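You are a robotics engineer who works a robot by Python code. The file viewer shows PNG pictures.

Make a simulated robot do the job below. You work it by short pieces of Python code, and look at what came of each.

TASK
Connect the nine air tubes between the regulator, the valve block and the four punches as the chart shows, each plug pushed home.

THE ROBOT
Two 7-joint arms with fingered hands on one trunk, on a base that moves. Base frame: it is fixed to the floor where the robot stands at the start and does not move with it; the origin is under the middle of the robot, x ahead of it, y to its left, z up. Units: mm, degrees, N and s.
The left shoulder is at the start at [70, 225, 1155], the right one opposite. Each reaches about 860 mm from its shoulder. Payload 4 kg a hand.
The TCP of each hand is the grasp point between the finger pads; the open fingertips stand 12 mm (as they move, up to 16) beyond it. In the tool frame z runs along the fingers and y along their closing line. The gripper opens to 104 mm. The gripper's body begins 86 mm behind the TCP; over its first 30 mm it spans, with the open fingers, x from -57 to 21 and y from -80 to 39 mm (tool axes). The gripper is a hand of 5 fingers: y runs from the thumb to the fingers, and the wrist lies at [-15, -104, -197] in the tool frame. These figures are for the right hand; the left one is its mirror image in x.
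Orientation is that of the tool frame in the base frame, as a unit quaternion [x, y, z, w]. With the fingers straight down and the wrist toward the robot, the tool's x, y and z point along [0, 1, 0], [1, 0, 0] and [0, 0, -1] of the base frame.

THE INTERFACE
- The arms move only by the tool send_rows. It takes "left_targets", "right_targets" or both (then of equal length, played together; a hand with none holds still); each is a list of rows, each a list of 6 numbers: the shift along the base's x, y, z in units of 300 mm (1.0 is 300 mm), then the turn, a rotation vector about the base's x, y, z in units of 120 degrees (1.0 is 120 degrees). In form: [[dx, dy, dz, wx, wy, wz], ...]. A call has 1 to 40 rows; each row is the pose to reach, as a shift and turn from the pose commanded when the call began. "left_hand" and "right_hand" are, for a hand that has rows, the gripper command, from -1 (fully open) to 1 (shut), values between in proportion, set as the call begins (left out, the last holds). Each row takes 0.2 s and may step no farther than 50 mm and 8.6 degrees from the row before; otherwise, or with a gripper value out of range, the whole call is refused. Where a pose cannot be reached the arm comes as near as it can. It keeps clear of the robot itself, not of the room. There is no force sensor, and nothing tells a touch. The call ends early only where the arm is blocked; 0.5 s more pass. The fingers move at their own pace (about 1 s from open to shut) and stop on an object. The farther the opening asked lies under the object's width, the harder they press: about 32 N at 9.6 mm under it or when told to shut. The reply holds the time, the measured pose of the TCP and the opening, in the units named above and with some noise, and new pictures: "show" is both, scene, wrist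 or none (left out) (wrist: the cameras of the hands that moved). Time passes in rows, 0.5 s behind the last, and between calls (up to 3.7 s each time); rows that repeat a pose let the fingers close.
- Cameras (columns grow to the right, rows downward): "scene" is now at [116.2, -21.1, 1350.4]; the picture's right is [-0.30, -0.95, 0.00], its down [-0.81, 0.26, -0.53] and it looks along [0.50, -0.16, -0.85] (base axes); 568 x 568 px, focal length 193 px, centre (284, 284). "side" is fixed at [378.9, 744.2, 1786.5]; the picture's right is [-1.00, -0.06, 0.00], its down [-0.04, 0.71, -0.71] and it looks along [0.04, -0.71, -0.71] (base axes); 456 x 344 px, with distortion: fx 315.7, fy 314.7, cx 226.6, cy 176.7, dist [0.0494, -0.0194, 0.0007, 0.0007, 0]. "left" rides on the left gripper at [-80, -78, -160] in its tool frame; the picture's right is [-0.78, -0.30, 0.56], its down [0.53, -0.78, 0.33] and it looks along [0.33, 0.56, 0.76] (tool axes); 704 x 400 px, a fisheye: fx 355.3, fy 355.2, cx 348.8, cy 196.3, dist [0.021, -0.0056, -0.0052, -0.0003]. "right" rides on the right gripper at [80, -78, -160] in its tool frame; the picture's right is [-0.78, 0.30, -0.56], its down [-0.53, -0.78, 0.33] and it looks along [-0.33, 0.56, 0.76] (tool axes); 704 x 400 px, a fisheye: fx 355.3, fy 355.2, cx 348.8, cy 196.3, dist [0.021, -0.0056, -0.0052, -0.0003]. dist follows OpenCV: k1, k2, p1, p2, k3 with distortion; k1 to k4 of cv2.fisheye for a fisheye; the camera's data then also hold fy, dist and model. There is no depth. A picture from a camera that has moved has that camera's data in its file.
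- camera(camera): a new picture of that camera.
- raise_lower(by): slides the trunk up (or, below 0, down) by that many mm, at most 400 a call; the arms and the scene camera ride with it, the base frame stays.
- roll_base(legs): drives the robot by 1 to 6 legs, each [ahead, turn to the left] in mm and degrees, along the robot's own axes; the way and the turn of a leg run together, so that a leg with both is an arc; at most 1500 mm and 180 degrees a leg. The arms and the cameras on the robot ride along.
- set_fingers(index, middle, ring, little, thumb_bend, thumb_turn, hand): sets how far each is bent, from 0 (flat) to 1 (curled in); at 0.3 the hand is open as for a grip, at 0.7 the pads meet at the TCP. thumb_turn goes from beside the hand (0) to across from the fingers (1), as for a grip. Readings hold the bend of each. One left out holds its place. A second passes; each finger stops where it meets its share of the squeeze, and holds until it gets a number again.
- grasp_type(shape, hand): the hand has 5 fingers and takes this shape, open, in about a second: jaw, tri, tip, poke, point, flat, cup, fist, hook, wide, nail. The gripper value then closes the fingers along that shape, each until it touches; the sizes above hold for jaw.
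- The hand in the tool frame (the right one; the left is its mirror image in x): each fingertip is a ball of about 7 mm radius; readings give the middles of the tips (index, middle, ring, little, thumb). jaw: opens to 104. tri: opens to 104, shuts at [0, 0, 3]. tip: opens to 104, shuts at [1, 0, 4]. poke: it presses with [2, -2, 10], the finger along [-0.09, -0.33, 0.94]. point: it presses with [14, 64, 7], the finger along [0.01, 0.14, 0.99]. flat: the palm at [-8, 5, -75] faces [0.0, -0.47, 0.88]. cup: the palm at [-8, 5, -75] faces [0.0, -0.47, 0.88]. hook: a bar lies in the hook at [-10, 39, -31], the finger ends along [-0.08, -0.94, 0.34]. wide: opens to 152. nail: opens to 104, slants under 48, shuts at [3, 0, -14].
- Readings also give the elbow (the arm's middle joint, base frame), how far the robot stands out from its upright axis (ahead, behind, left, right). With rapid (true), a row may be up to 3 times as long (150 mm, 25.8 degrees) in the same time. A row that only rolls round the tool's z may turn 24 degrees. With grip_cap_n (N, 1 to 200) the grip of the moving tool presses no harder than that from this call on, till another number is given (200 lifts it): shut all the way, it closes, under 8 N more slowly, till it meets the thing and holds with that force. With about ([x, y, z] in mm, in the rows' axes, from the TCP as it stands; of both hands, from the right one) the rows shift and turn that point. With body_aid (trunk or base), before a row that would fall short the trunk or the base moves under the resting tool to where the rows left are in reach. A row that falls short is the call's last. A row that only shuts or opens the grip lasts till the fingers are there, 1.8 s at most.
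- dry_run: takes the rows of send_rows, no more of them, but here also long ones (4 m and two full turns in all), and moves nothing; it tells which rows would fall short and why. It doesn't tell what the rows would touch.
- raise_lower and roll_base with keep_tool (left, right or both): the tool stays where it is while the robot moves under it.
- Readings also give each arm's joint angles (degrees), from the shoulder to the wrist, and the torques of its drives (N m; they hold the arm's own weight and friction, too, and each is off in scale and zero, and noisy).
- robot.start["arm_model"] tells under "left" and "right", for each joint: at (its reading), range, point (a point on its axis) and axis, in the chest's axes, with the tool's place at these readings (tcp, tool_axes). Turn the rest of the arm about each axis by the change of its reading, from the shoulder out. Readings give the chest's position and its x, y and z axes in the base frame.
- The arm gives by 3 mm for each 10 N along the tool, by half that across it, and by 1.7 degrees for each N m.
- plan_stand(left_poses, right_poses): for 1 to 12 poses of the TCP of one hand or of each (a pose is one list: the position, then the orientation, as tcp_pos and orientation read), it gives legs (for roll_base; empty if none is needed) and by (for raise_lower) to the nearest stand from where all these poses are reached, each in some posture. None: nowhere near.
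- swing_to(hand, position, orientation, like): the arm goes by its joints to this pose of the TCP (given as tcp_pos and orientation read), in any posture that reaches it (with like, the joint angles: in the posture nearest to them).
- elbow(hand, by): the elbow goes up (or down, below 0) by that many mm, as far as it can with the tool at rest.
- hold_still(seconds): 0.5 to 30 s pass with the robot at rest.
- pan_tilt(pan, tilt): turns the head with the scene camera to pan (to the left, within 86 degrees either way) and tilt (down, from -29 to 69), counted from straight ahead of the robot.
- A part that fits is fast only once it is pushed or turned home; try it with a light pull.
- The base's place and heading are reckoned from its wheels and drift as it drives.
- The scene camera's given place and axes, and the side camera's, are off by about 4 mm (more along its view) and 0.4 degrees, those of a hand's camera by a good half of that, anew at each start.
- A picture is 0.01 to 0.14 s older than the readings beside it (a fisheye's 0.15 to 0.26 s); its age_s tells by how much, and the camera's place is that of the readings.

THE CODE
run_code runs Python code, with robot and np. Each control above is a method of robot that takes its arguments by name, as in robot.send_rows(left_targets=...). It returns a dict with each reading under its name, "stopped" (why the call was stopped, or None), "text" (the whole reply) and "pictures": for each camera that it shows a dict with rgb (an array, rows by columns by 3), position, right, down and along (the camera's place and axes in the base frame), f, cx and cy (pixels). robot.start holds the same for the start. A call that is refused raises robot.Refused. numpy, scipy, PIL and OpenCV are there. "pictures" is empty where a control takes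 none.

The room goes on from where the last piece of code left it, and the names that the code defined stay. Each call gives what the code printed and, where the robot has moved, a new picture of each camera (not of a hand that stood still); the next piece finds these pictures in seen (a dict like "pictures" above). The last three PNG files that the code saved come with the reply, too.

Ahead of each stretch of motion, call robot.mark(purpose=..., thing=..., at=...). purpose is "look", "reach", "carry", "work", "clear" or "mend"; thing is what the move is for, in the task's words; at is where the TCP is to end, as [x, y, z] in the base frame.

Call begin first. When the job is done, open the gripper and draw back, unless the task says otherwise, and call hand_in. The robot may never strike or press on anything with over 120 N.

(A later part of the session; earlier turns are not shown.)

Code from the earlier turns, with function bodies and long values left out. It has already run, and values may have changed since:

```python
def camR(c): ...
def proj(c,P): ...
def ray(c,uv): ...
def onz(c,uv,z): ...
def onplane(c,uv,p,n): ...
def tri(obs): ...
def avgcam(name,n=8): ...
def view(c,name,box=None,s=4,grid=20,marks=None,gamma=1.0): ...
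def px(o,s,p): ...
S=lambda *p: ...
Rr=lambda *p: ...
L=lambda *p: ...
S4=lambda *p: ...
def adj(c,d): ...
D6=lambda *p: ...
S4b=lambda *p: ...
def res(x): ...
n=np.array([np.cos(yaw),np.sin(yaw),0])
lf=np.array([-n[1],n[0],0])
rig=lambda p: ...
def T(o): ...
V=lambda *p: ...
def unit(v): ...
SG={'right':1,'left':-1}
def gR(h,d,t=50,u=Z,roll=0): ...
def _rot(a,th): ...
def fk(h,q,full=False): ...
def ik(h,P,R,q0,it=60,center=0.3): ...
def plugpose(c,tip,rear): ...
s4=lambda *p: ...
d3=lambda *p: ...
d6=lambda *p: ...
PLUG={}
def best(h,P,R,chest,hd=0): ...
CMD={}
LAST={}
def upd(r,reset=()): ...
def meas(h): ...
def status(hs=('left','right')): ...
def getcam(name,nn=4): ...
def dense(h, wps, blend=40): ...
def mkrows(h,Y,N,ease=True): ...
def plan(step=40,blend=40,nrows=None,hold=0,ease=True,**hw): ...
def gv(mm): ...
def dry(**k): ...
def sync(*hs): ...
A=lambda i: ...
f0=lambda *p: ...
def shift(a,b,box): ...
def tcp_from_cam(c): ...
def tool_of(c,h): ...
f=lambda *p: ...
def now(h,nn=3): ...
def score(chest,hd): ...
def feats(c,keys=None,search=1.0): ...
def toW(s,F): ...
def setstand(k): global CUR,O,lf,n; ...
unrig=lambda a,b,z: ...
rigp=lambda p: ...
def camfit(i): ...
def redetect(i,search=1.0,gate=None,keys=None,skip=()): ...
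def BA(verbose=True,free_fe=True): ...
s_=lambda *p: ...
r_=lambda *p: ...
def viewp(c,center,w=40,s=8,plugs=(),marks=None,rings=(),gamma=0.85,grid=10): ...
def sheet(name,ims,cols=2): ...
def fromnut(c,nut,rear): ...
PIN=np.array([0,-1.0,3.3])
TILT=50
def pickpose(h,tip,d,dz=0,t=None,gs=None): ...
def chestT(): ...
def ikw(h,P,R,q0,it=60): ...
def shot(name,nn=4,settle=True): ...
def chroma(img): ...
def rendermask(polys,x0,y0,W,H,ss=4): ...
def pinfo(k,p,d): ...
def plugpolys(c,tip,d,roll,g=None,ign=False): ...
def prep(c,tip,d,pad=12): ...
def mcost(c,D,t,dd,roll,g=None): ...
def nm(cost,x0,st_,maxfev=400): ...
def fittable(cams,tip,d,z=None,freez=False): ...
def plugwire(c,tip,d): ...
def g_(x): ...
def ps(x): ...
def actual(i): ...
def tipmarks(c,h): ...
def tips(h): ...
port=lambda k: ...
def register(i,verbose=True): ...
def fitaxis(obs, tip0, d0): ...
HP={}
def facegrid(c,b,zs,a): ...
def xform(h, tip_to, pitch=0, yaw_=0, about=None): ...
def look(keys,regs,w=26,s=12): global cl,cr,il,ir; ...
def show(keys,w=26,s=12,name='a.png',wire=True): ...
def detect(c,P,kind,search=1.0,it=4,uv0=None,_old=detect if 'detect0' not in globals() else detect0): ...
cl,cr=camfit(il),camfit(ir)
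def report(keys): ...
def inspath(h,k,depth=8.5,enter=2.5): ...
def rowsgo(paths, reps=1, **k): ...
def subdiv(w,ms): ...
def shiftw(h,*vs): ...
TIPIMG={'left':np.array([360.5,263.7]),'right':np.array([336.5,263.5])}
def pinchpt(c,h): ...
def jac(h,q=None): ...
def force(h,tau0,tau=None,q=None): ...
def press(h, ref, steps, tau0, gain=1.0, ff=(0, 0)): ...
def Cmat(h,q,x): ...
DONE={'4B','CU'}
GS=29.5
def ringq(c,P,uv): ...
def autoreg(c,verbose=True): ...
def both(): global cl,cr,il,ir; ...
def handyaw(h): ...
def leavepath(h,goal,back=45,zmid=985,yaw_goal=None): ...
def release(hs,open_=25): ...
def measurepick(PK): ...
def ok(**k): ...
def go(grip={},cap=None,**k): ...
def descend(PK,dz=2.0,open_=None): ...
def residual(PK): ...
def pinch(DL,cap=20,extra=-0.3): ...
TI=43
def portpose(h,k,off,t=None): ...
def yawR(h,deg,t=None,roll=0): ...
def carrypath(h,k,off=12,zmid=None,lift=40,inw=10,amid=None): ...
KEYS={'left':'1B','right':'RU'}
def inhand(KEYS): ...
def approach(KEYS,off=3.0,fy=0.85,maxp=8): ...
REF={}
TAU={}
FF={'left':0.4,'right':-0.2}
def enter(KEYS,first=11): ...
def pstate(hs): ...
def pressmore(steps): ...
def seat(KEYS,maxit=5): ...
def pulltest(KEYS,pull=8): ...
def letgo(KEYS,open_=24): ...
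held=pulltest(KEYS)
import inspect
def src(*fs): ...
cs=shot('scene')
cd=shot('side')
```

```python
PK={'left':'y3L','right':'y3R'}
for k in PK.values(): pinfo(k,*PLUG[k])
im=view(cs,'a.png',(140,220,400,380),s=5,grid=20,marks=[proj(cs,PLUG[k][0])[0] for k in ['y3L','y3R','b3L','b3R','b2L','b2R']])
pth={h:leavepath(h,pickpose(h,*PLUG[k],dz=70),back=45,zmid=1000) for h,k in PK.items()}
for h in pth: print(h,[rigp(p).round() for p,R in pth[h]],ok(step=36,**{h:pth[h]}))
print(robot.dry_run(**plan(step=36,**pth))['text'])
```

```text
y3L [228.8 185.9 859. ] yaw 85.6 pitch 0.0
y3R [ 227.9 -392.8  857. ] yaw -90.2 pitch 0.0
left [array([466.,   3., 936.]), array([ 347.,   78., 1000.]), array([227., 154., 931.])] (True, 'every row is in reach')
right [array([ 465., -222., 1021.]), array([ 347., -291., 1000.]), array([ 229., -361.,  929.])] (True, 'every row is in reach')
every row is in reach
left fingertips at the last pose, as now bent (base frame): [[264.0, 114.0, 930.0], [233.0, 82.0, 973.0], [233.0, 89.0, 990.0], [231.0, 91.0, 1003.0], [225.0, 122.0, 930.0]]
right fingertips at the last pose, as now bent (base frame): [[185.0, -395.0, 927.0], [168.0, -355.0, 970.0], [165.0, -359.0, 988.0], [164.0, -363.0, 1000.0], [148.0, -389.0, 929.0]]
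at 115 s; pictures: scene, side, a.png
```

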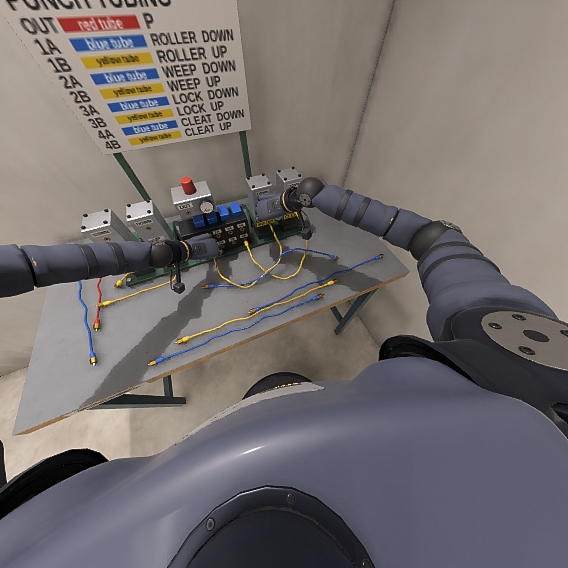

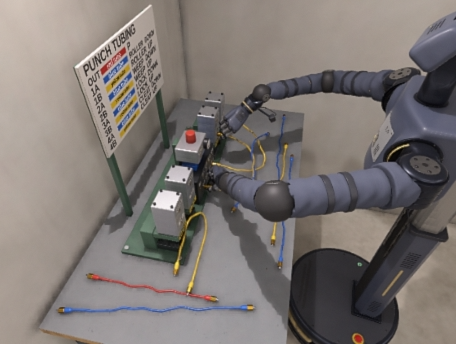

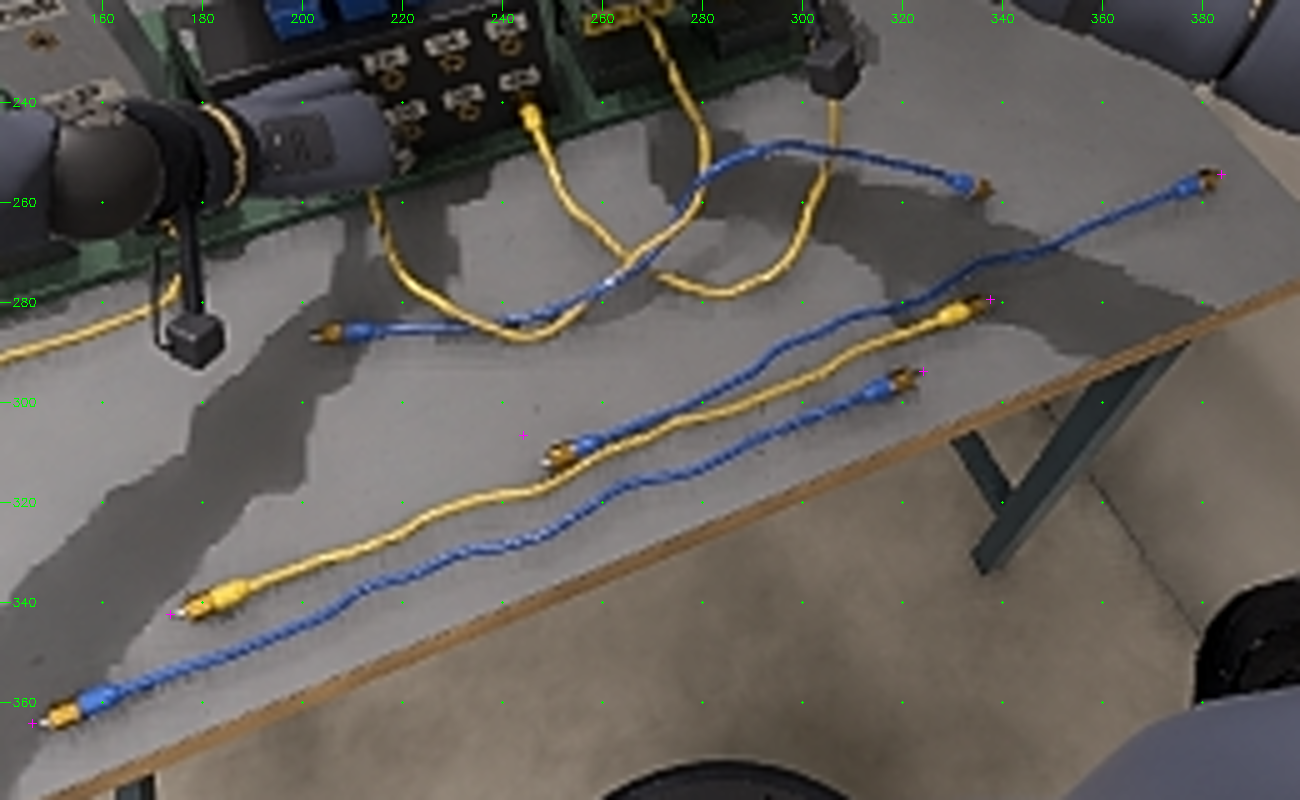

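```python
robot.mark(purpose='reach',thing='yellow tube for 3B and LOCK UP',at=pickpose('left',*PLUG['y3L'])[0].round().tolist())
go(step=36,grip={h:gv(30) for h in PK},**pth)
measurepick(PK)
```

```text
left tcp [244.4 116.6 932.8] gap 29.7 q [  92.   12. -135.  130.   53. -115.  111.] el [ 297.  172. 1251.] err(rig) [-1.9 -1.3  1.7] rot [ 0.  -0.2 -0.1]
right tcp [ 166.1 -389.4  929.6] gap 29.3 q [  28.   48.  -66.  132.  -15. -112.   34.] el [ -91. -492. 1050.] err(rig) [-2.5  1.3  0.5] rot [-0.  -0.6 -0.1]
t 118.9 base [-155.3, 2.7, -14.4] chest [-156.2, 2.5, 1256.2]
85 left [-0.46  0.1   0.   -0.03  0.06  0.08] {'WD': [-0.0, -0.2], 'WU': [0.2, -0.0], 'LD': [-0.1, 0.1], 'LU': [-0.1, 0.1]}
86 right [-0.23 -0.26 -0.01 -0.06  0.05  0.07] {'CD': [-0.0, -0.0]}
[-1.2 -3.8 -1.8] 14 y3L [227.6 182.1 857.2] yaw 89.2 pitch 0.0
[ 0.8 -1.8  0.2] 18 y3R [ 228.6 -394.6  857.2] yaw -89.2 pitch 0.0
at 119 s; pictures: scene, right, left, side, a.png
```

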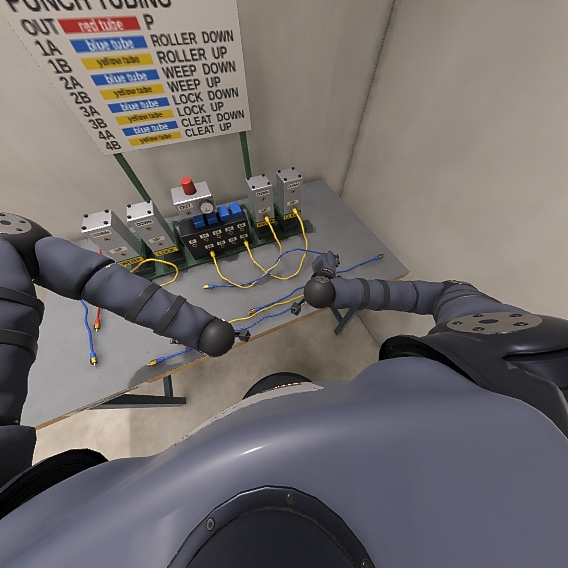

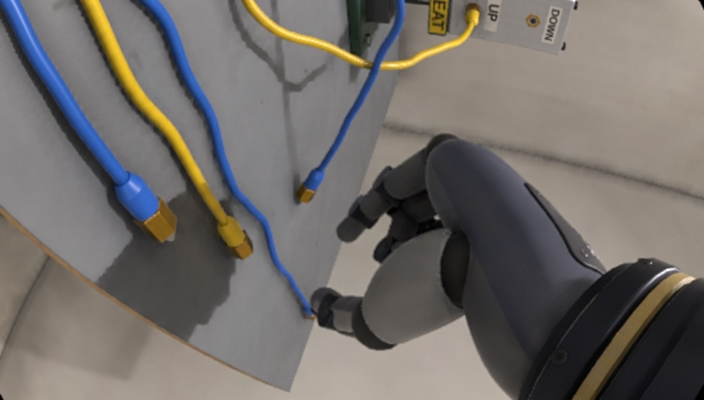

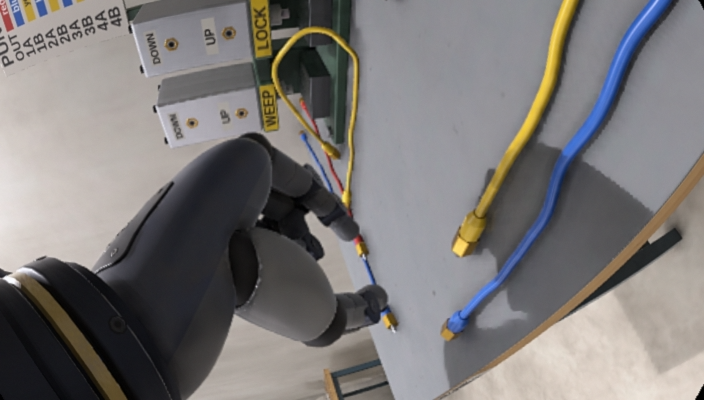

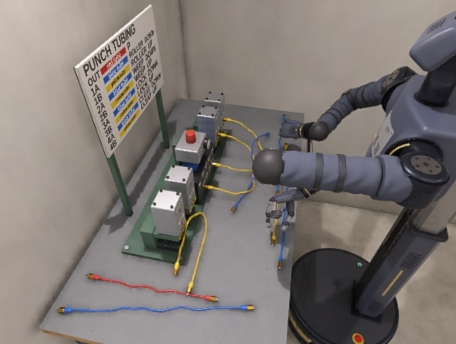

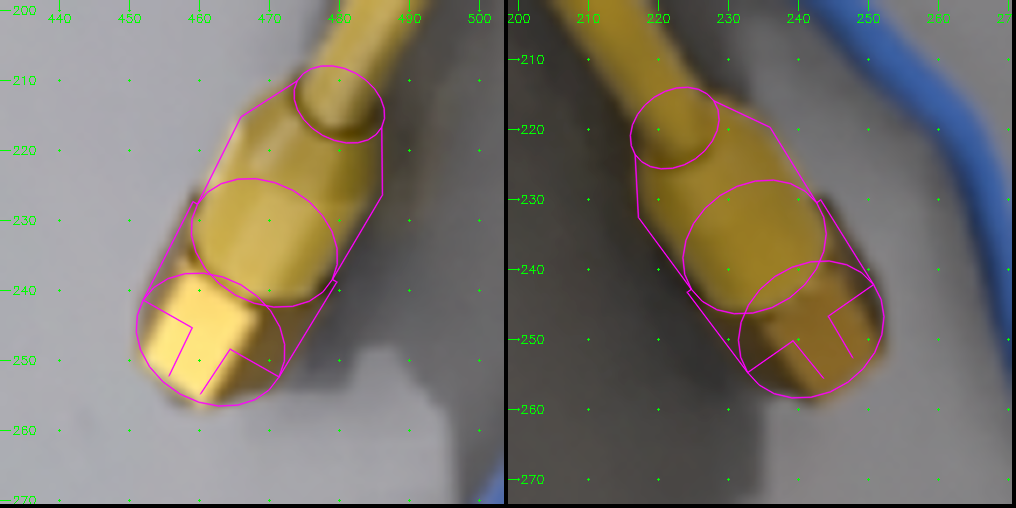

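```python
print([rigp(p).round() for p in onz(cr,[(225,175),(240,200),(262,217),(272,245)],854)])
print([rigp(p).round() for p in onz(cl,[(555,190),(545,220),(520,255),(505,275)],854)])
def descend(PK,dz=2.0,open_=None):
    C={'left':cl,'right':cr}; pth={}
    for h,k in PK.items():
        CMD[h]=actual(C[h]['idx']); P,R=pickpose(h,*PLUG[k],dz=dz); pth[h]=[(P+[0,0,22],R),(P,R)]
    go(step=17,grip={h:gv(open_) for h in PK} if open_ else {},**pth)
descend(PK,open_=25); DL=residual(PK)
```

```text
[array([ 249., -334.,  854.]), array([ 251., -361.,  854.]), array([ 262., -398.,  854.]), array([ 258., -435.,  854.])]
[array([196.,  84., 854.]), array([192., 100., 854.]), array([191., 131., 854.]), array([191., 152., 854.])]
left tcp [245.7 111.5 860.2] gap 23.5 q [  83.    9. -138.  118.   50. -111.  113.] el [ 293.  160. 1197.] err(rig) [-0.7 -2.3 -1.1] rot [-0.1  0.3  0.3]
right tcp [ 168.6 -392.5  862. ] gap 24.9 q [  23.   47.  -68.  123.  -20. -103.   40.] el [-104. -480. 1036.] err(rig) [0.2 0.4 0.7] rot [-0.  -0.5  0.1]
t 120.9 base [-155.3, 2.7, -14.4] chest [-157.9, 2.7, 1252.7]
87 left [ 0.09  0.54  0.42  0.12 -0.16  0.07] {'WD': [0.0, -0.1], 'WU': [0.1, 0.0], 'LD': [-0.0, -0.0], 'LU': [-0.1, 0.2]}
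88 right [-0.12 -0.37 -0.1  -0.09  0.01  0.08] {'CD': [-0.0, -0.0]}
left plug moved [ 0.2  0.7 -0.1] to go: along 0.2 across -1.2 up 0.1
right plug moved [ 1.7 -0.1  1.1] to go: along -1.1 across -0.6 up -2.5
at 121 s; pictures: scene, right, left, side, a.png
```

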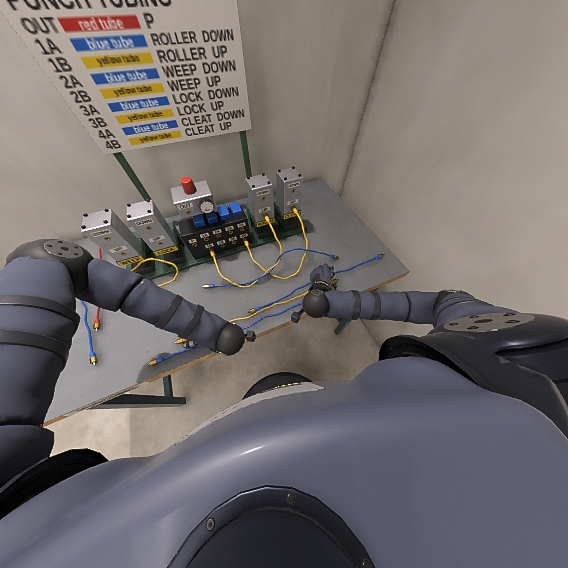

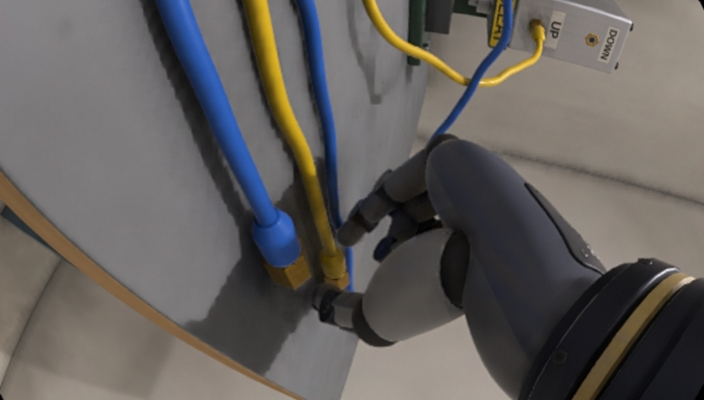

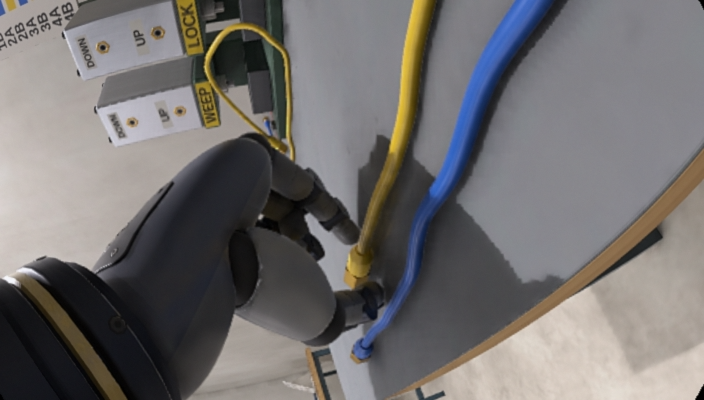

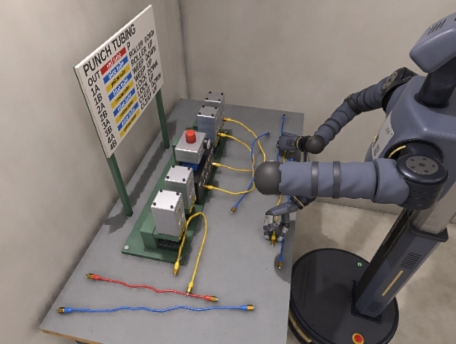

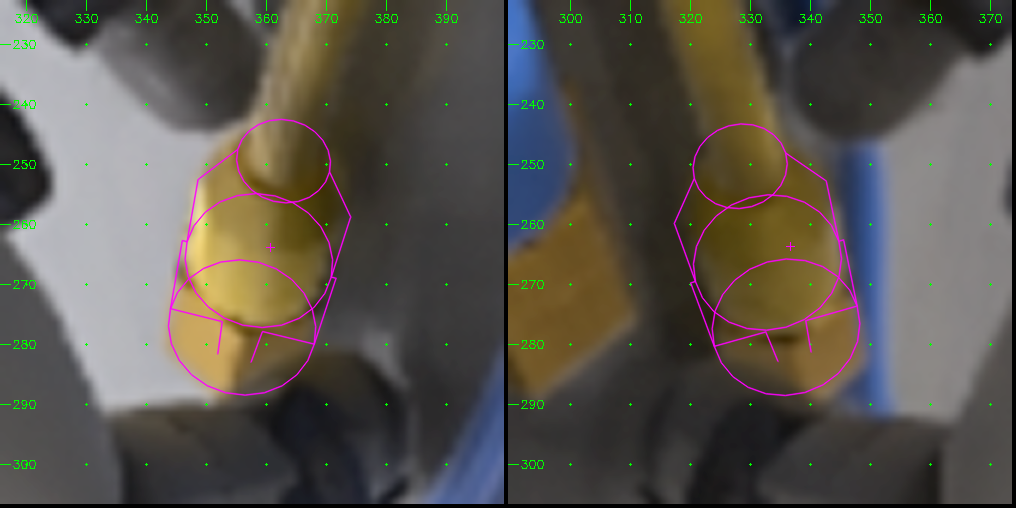

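```python
pinch(DL)
KEYS={'left':'LU','right':'3B'}
def carry2(h,k,z1,z2,a2,off=12,inw=15,b2=None,yf=0.5,z3=None):
    P,R=CMD[h]; Pe,Re=portpose(h,k,off); y0=handyaw(h); dnow=unit(R[:,2]*[1,1,0])
    P1=P-inw*dnow; P1[2]=z1; P3=Pe-35*n; P3[2]=z3 or (Pe[2]*2+z2)/3; r=rigp((P1+P3)/2); P2=unrig(a2,r[1] if b2 is None else b2,z2)
    return [(P1,R),(P2,yawR(h,y0*yf,47)),(P3,Re),(Pe,Re)]
pth={'left':carry2('left','LU',950,1020,330,b2=130),'right':carry2('right','3B',950,1010,330,b2=-220)}
for h in pth: print(h,[rigp(p).round() for p,R in pth[h]],ok(step=28,**{h:pth[h]}))
print(ok(step=28,**pth))
```

```text
left tcp [248.5 112.2 861.3] gap 8.7 q [  83.    9. -138.  118.   50. -111.  112.] el [ 290.  158. 1199.] err(rig) [ 0.8 -1.3  0.2] rot [-0.   0.3  0.4]
right tcp [ 170.4 -392.6  862.3] gap 9.7 q [  23.   47.  -69.  122.  -20. -103.   40.] el [-104. -476. 1035.] err(rig) [ 2.6 -0.5  3.8] rot [-0.3 -1.  -0. ]
t 122.1 base [-155.3, 2.7, -14.4] chest [-157.5, 2.8, 1252.5]
left [[-1.2, 8.5, 4.0], [0.6, -14.0, 2.8]] [-1.6 23.3  1.2]
right [[0.2, 14.7, 4.9], [-0.3, -7.0, 1.2]] [-0.3 22.6  3.4]
left [array([229., 135., 950.]), array([ 330.,  130., 1020.]), array([439., 134., 996.]), array([474., 134., 984.])] (True, 'every row is in reach')
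right [array([ 228., -346.,  950.]), array([ 330., -220., 1010.]), array([439., -88., 935.]), array([474., -88., 898.])] (True, 'every row is in reach')
(True, 'every row is in reach')
at 122 s; pictures: scene, right, left, side, a.png
```

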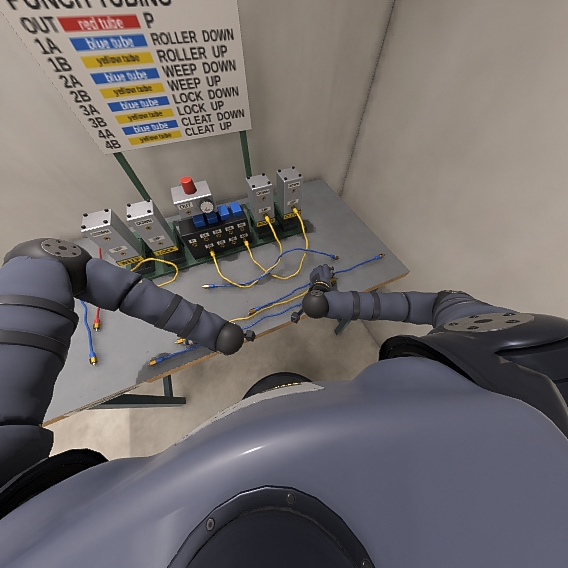

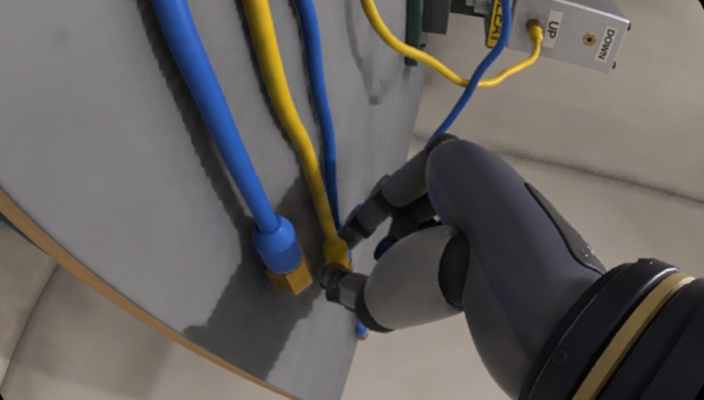

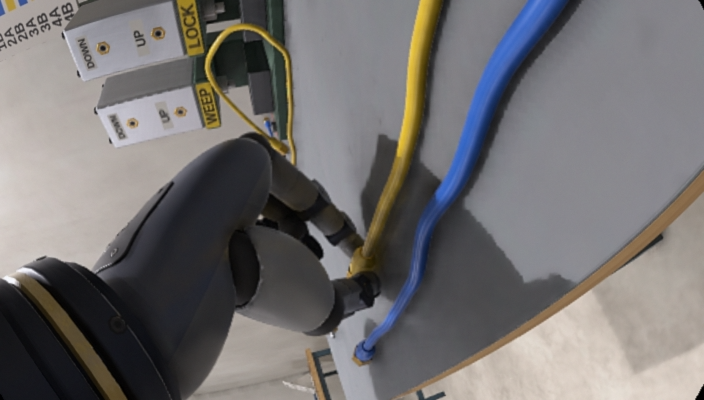

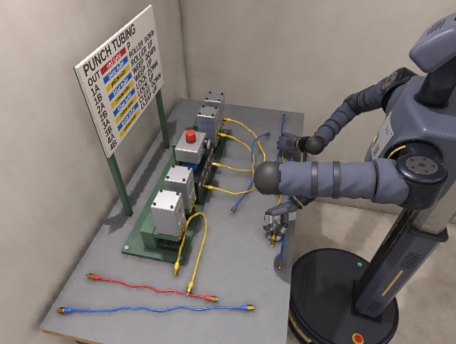

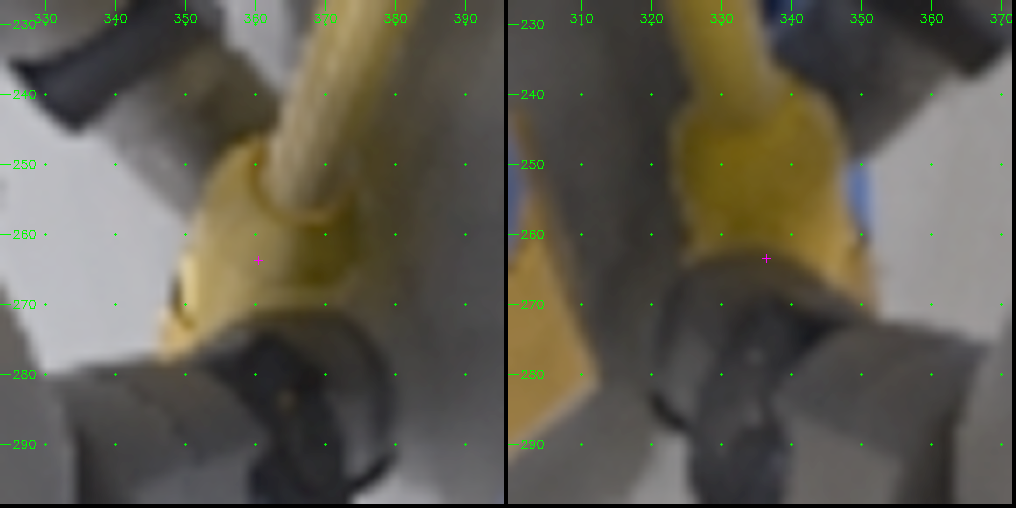

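```python
C=both()
for h in ('left','right'):
    P,R=actual(C[h]['idx']); ft=np.array(LAST[h+'_fingertips'])
    print(h,[rigp(P+R@f).round(1) for f in ft[[0,4]]],[rigp(t).round(1) for t in tips(h)[[0,4]]],LAST[h+'_joint torques'])
sheet('a.png',[viewp(C[h],TIPIMG[h],60,6,marks=[TIPIMG[h]],gamma=.55) for h in DL])
```

```text
91 left [ 0.08  0.09  0.41 -0.01 -0.17 -0.  ] {'WD': [0.0, -0.2], 'WU': [0.2, -0.0], 'LD': [-0.0, 0.0], 'LU': [-0.1, 0.2]}
92 right [-0.06 -0.41 -0.16 -0.11 -0.02  0.08] {'CD': [0.0, -0.1]}
left [array([236.9, 152.5, 856.2]), array([214.4, 153. , 858.5])] [array([239.4, 151.1, 858. ]), array([216.1, 151.5, 860. ])] [12.32, 1.29, 4.83, 2.85, -0.12, -1.04, 0.19]
right [array([ 247.7, -365.7,  858.8]), array([ 225.9, -363.5,  861.2])] [array([ 244.2, -363.3,  855. ]), array([ 221.5, -360.8,  857. ])] [2.95, 3.82, 1.3, 3.05, 1.36, -0.09, 0.06]
at 122 s; pictures: scene, side, a.png
```

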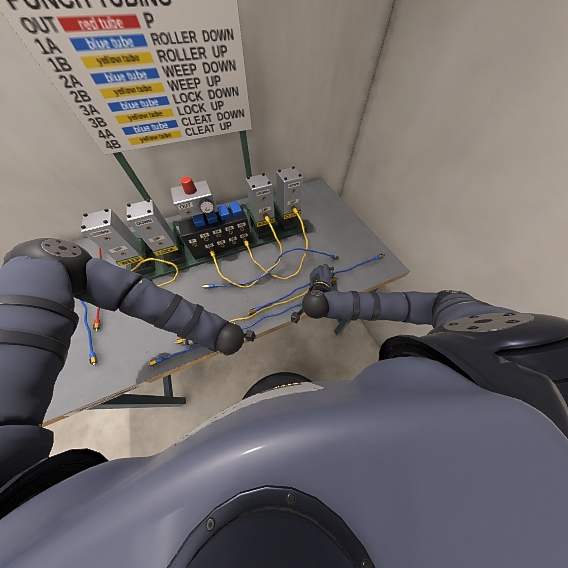

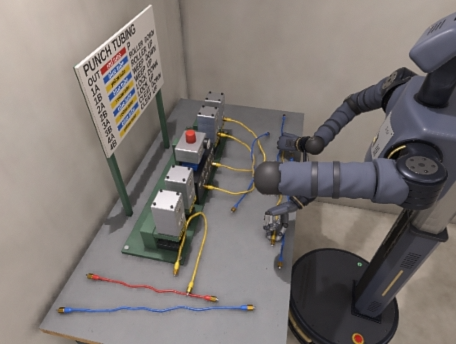

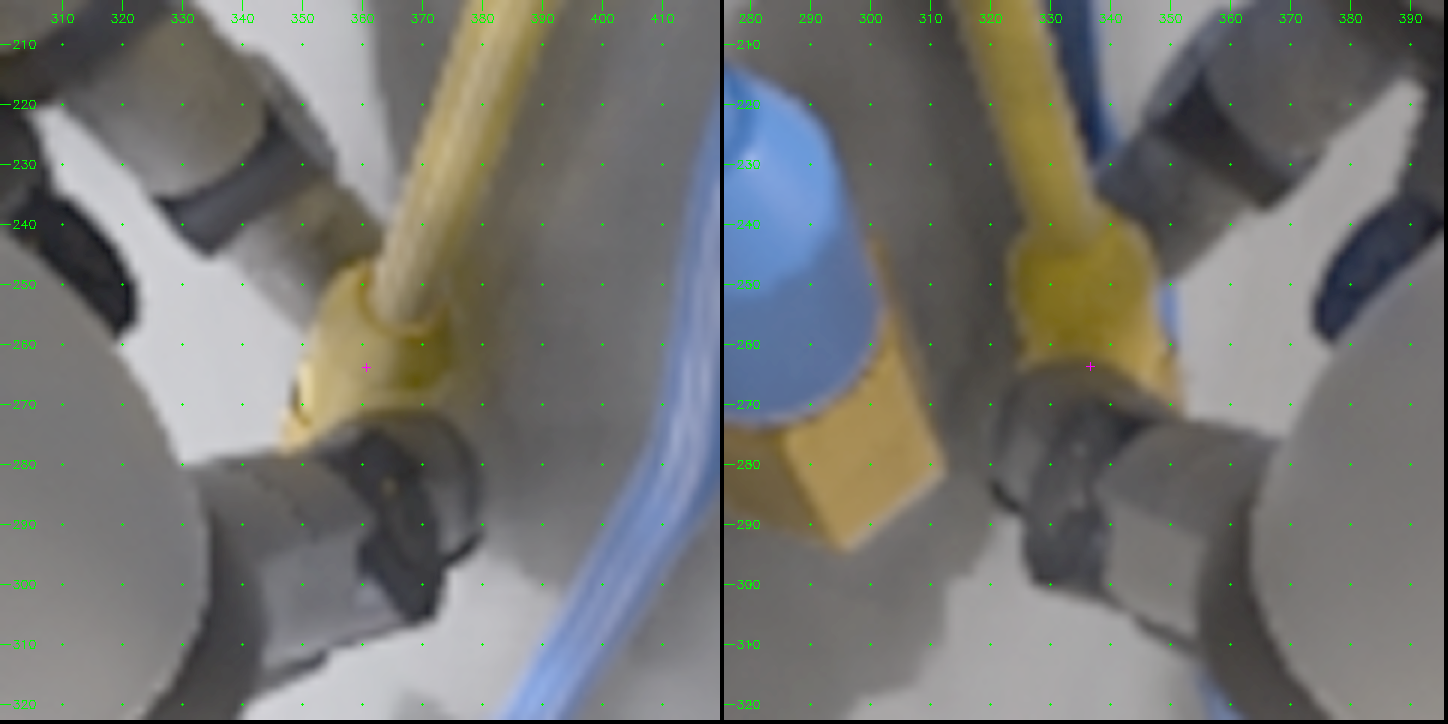

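```python
robot.mark(purpose='carry',thing='yellow tube to 3B and LOCK UP',at=pth['right'][-1][0].round().tolist())
go(step=24,**{h:pth[h][:1] for h in pth})
C=both()
for h in pth: print(LAST[h+'_fingertips'][::4])
sheet('a.png',[viewp(C[h],TIPIMG[h],45,7,marks=[TIPIMG[h]],gamma=.6) for h in DL])
```

```text
left tcp [246.5  97.7 951.7] gap 8.0 q [  95.   10. -130.  128.   61. -115.  110.] el [ 296.  162. 1269.] err(rig) [ 1.3 -1.   1.7] rot [-0.1  0.3  0.3]
right tcp [ 171.3 -376.5  949.5] gap 8.6 q [  28.   45.  -62.  134.  -15. -115.   28.] el [ -81. -476. 1039.] err(rig) [ 1.2  0.5 -0.5] rot [ 0.2 -0.   0. ]
t 123.8 base [-155.3, 2.7, -14.4] chest [-157.4, 2.2, 1252.8]
93 left [ 0.14 -0.02  0.09 -0.02 -0.12  0.01] {'WD': [0.1, -0.1], 'WU': [0.1, 0.0], 'LD': [-0.0, -0.0], 'LU': [-0.1, 0.1]}
94 right [-0.28 -0.33 -0.02 -0.08  0.06  0.08] {'CD': [-0.0, -0.0]}
[[-2.3, 8.8, 4.3], [-0.1, -13.2, 2.6]]
[[0.2, 13.1, 3.7], [-0.4, -9.5, 3.2]]
at 124 s; pictures: scene, right, left, side, a.png
```

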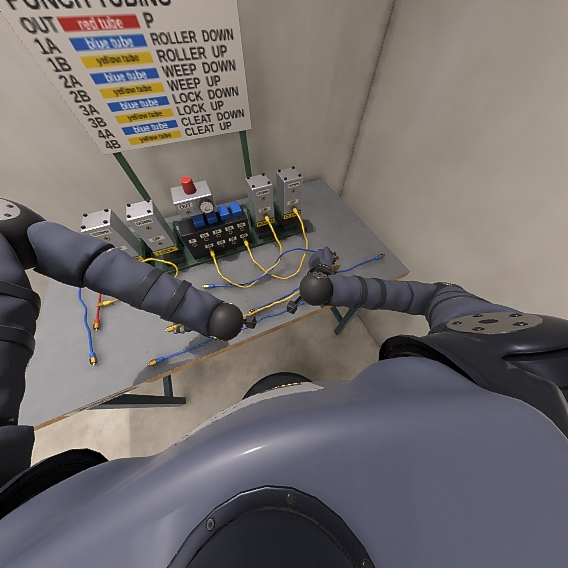

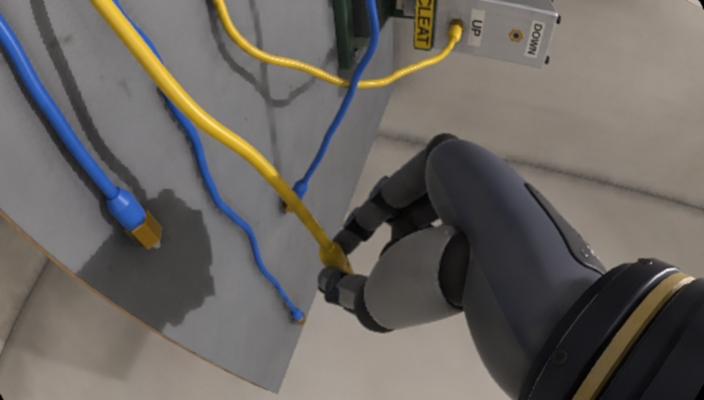

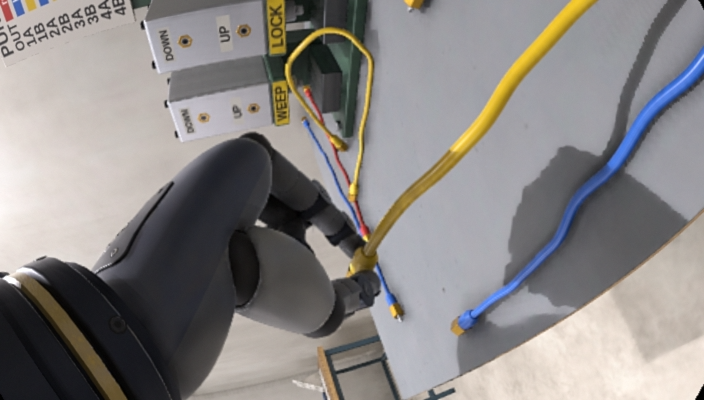

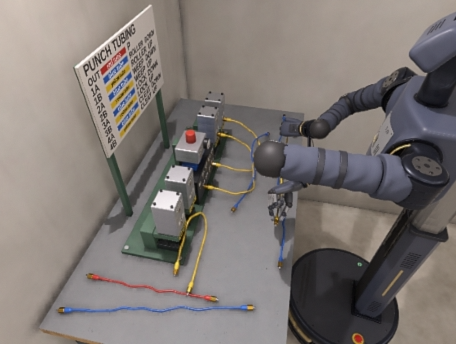

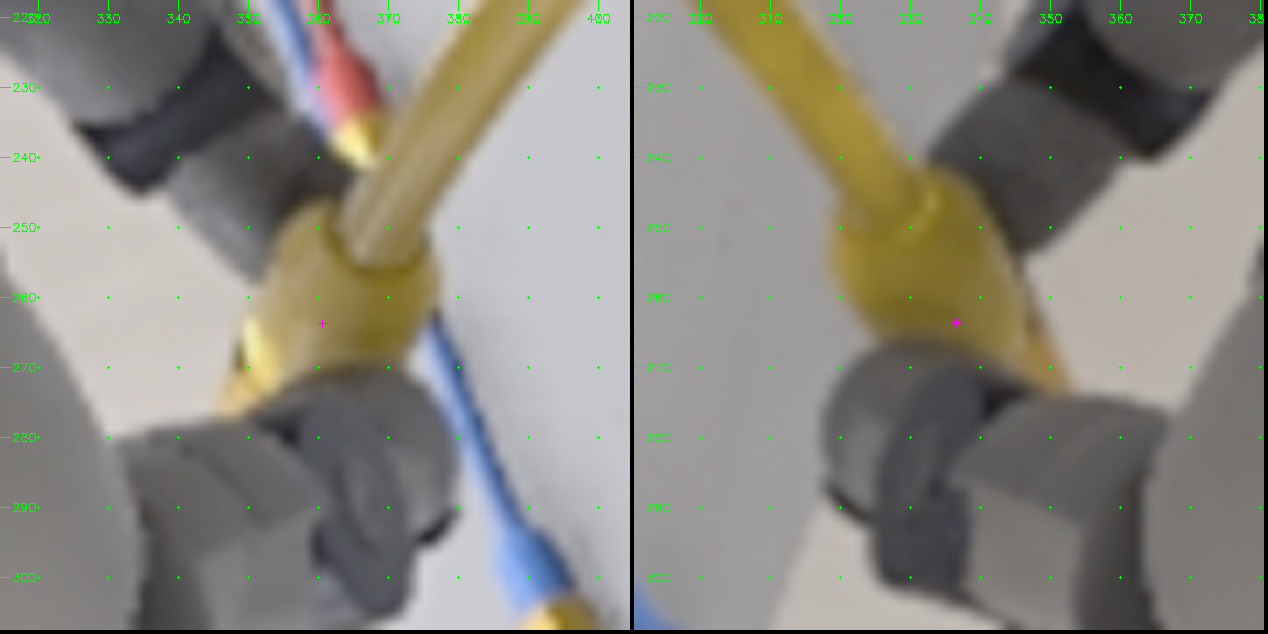

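```python
go(step=28,**{h:pth[h][1:] for h in pth})
inhand(KEYS)
```

```text
left tcp [486.6  59.3 985.4] gap 8.7 q [ 110.   52. -138.  104.   40.   -3.   -0.] el [ 232.  391. 1312.] err(rig) [-0.  -0.8  1. ] rot [0.3 0.  0.1]
right tcp [ 454.2 -158.4  896.8] gap 7.6 q [ 59.  28. -80.  84.  60. -28. -53.] el [  74. -430. 1102.] err(rig) [ 1.6  1.7 -0.8] rot [0.  0.1 0.2]
t 128.7 base [-155.3, 2.7, -14.4] chest [-156.6, 1.4, 1253.8]
95 left [-0.26  0.71 -0.8  -0.1   0.02 -0.14] {'P': [-0.1, 0.8], '1A': [0.1, 0.0], '2A': [-0.1, -0.1], '2B': [0.1, 0.1], '3A': [0.1, -0.1], '3B': [-0.0, -0.3]}
96 right [-0.26 -0.58  1.89  0.02  0.15  0.02] {'OUT': [0.1, -0.0], 'LD': [-0.1, 0.0], 'LU': [-0.0, 0.1], '4A': [-0.0, -0.1]}
left LU tip-port [-11.1   0.3  -1.9] yaw -0.0 pitch 1.0 pinch-axis [-29.1   0.3  -2.2]
right 3B tip-port [-10.4   3.1  -4.2] yaw -0.0 pitch 1.0 pinch-axis [-28.4   3.1  -4.5]
at 129 s; pictures: scene, right, left, side, a.png
```

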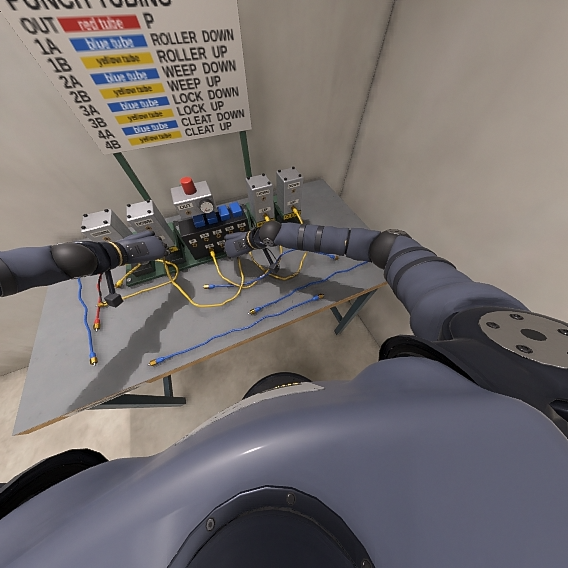

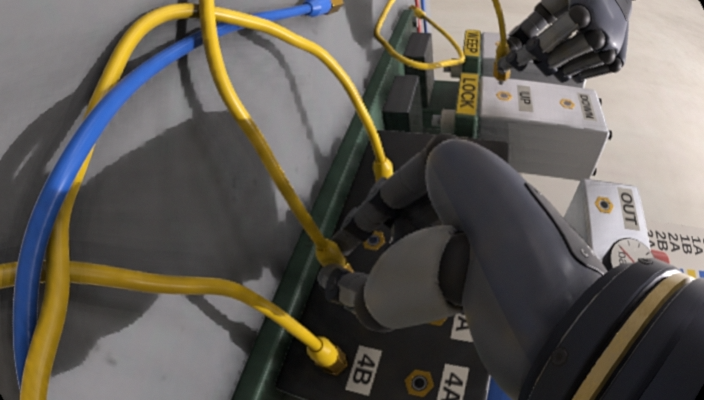

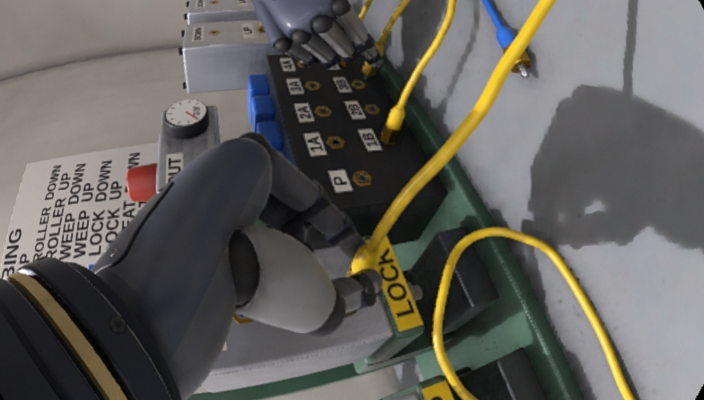

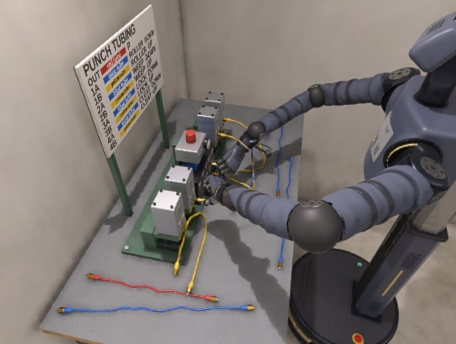

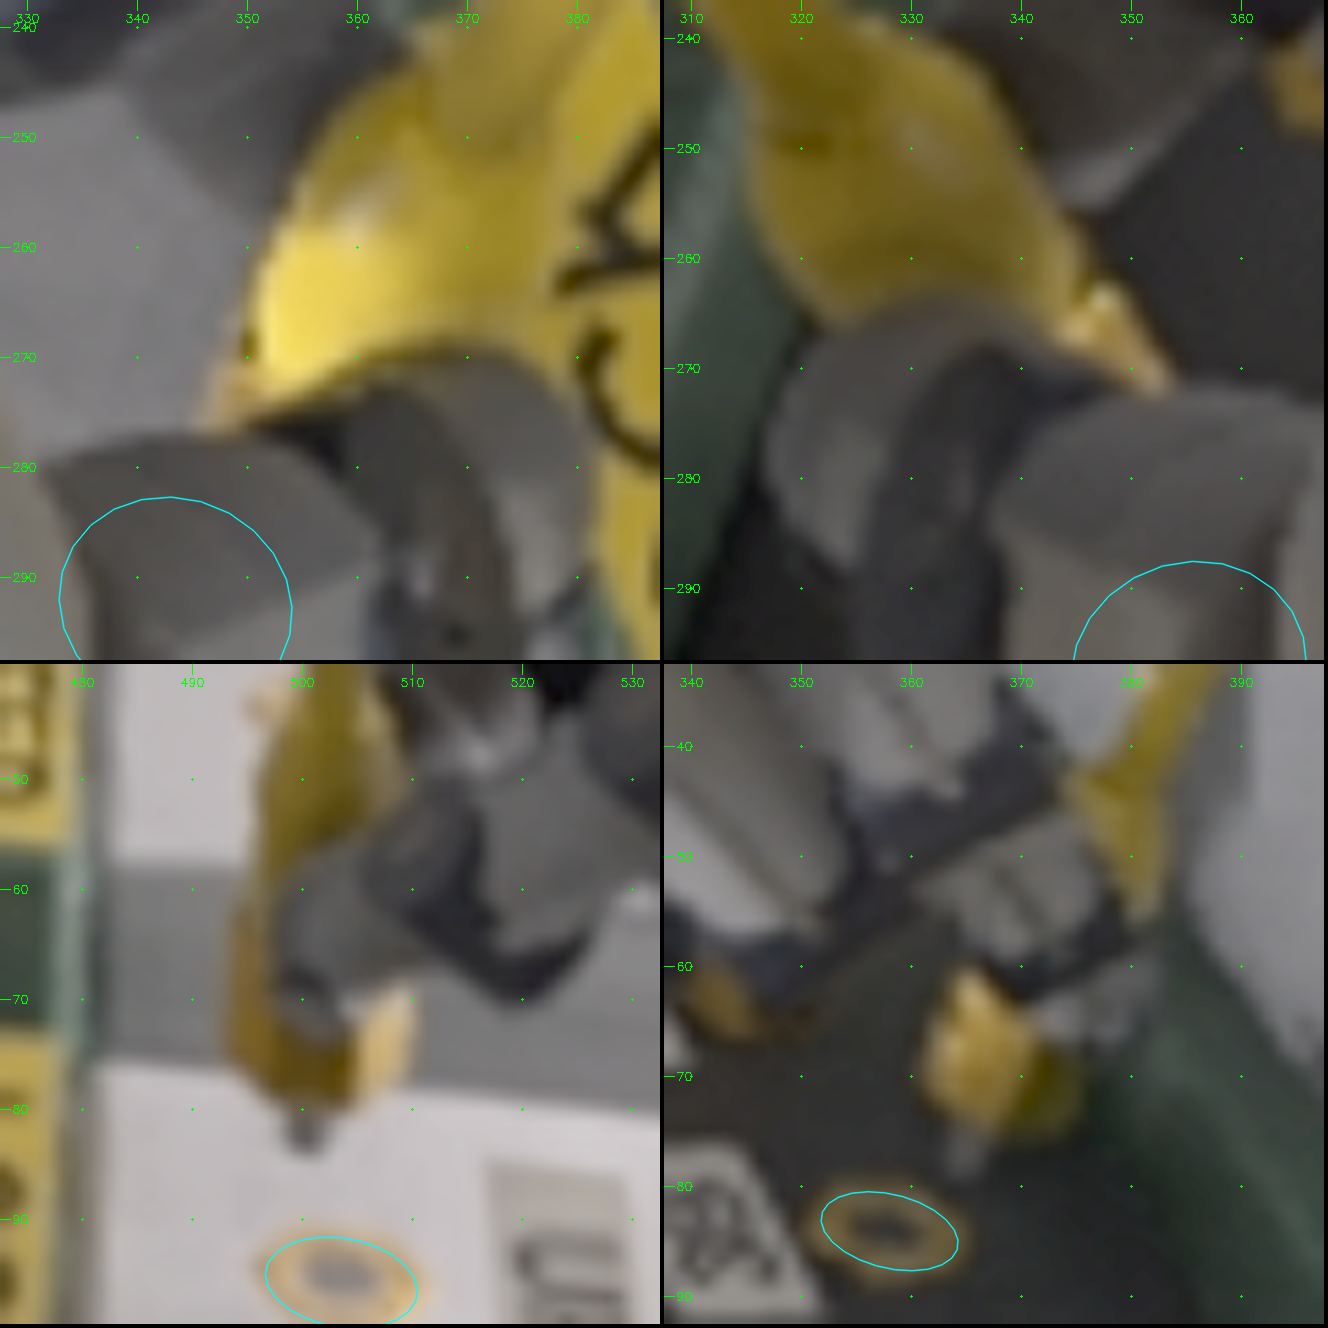

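```python
HP['left']=fitaxis([(cl,45,(371.5,245.5),1),(cl,24.7,(361.5,266),1.2),(cr,0,(500.3,83.3),.4),(cr,8.5,(501.3,75.5),.7),(cr,45,(503,44),1.2)],*HP['left'])
HP['right']=fitaxis([(cr,45,(320.5,244),1),(cr,24.7,(336,263),1.2),(cl,0,(364.5,78.5),.4),(cl,8.5,(367.7,72),.7),(cl,45,(379.5,44),1.2)],*HP['right'])
report(KEYS); show(KEYS)
```

```text
res [-0.3  0.1  1.3 -0.2  0.4 -0.4 -0.3  1.   0.5 -0.1]
res [ 0.6  0.2 -0.6 -0.1 -0.   0.1 -0.4  0.2  1.1 -0.8]
left LU tip-port [-13.    2.2  -4.2] yaw 4.0 pitch 0.6 pinch-axis [-31.    1.   -4.4]
right 3B tip-port [-11.    5.4  -3.2] yaw -0.0 pitch 9.6 pinch-axis [-28.7   5.4  -6.2]
at 129 s; pictures: a.png
```

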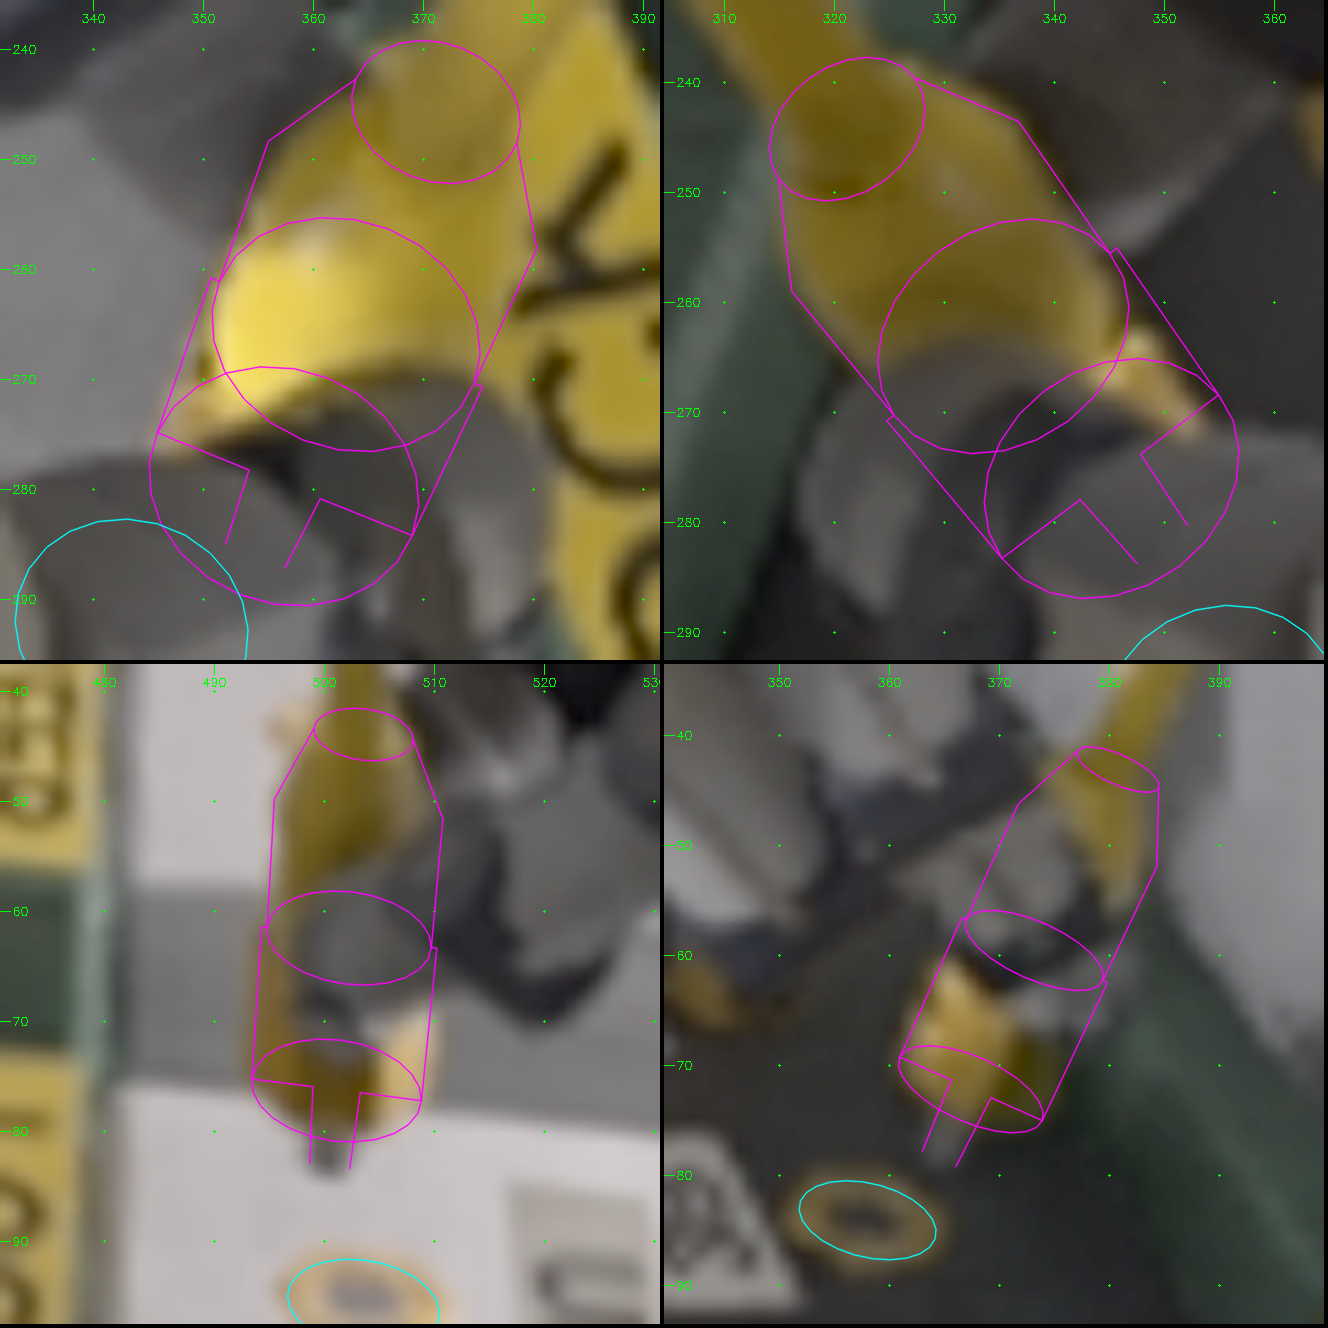

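```python
robot.mark(purpose='work',thing='yellow plugs into 3B and LOCK UP',at=portpose('right','3B',-8.5)[0].round().tolist())
approach(KEYS,maxp=5.5)
```

```text
left tcp [497.  59. 990.] gap 9.0 q [ 115.   46. -147.   99.   42.    5.    2.] el [ 241.  372. 1339.] err(rig) [0.3 0.9 1.1] rot [0.6 0.  0.6]
right tcp [ 460.2 -165.6  903.8] gap 9.5 q [ 63.  27. -80.  80.  72. -32. -59.] el [  83. -426. 1117.] err(rig) [ 0.3  0.9 -0.1] rot [-0.  0.  0.]
t 130.2 base [-155.3, 2.7, -14.4] chest [-156.5, 1.2, 1253.8]
97 left [-0.13  1.09 -0.54 -0.05 -0.04 -0.24] {'P': [-0.3, 0.7], '1A': [0.0, 0.1], '2A': [0.1, -0.1], '2B': [0.1, -0.1], '3A': [-0.0, -0.3]}
98 right [ 0.42 -0.29 -0.15  0.04  0.    0.13] {'OUT': [0.2, -0.1], 'LD': [-0.2, 0.1], '4A': [0.0, -0.0]}
left LU tip-port [-3.  0.  0.] yaw 0.6 pitch 0.0 pinch-axis [-21.   -0.2  -0. ]
right 3B tip-port [-3. -0.  0.] yaw -0.0 pitch 4.1 pinch-axis [-21.    0.   -1.3]
at 130 s; pictures: scene, right, left, side, a.png
```

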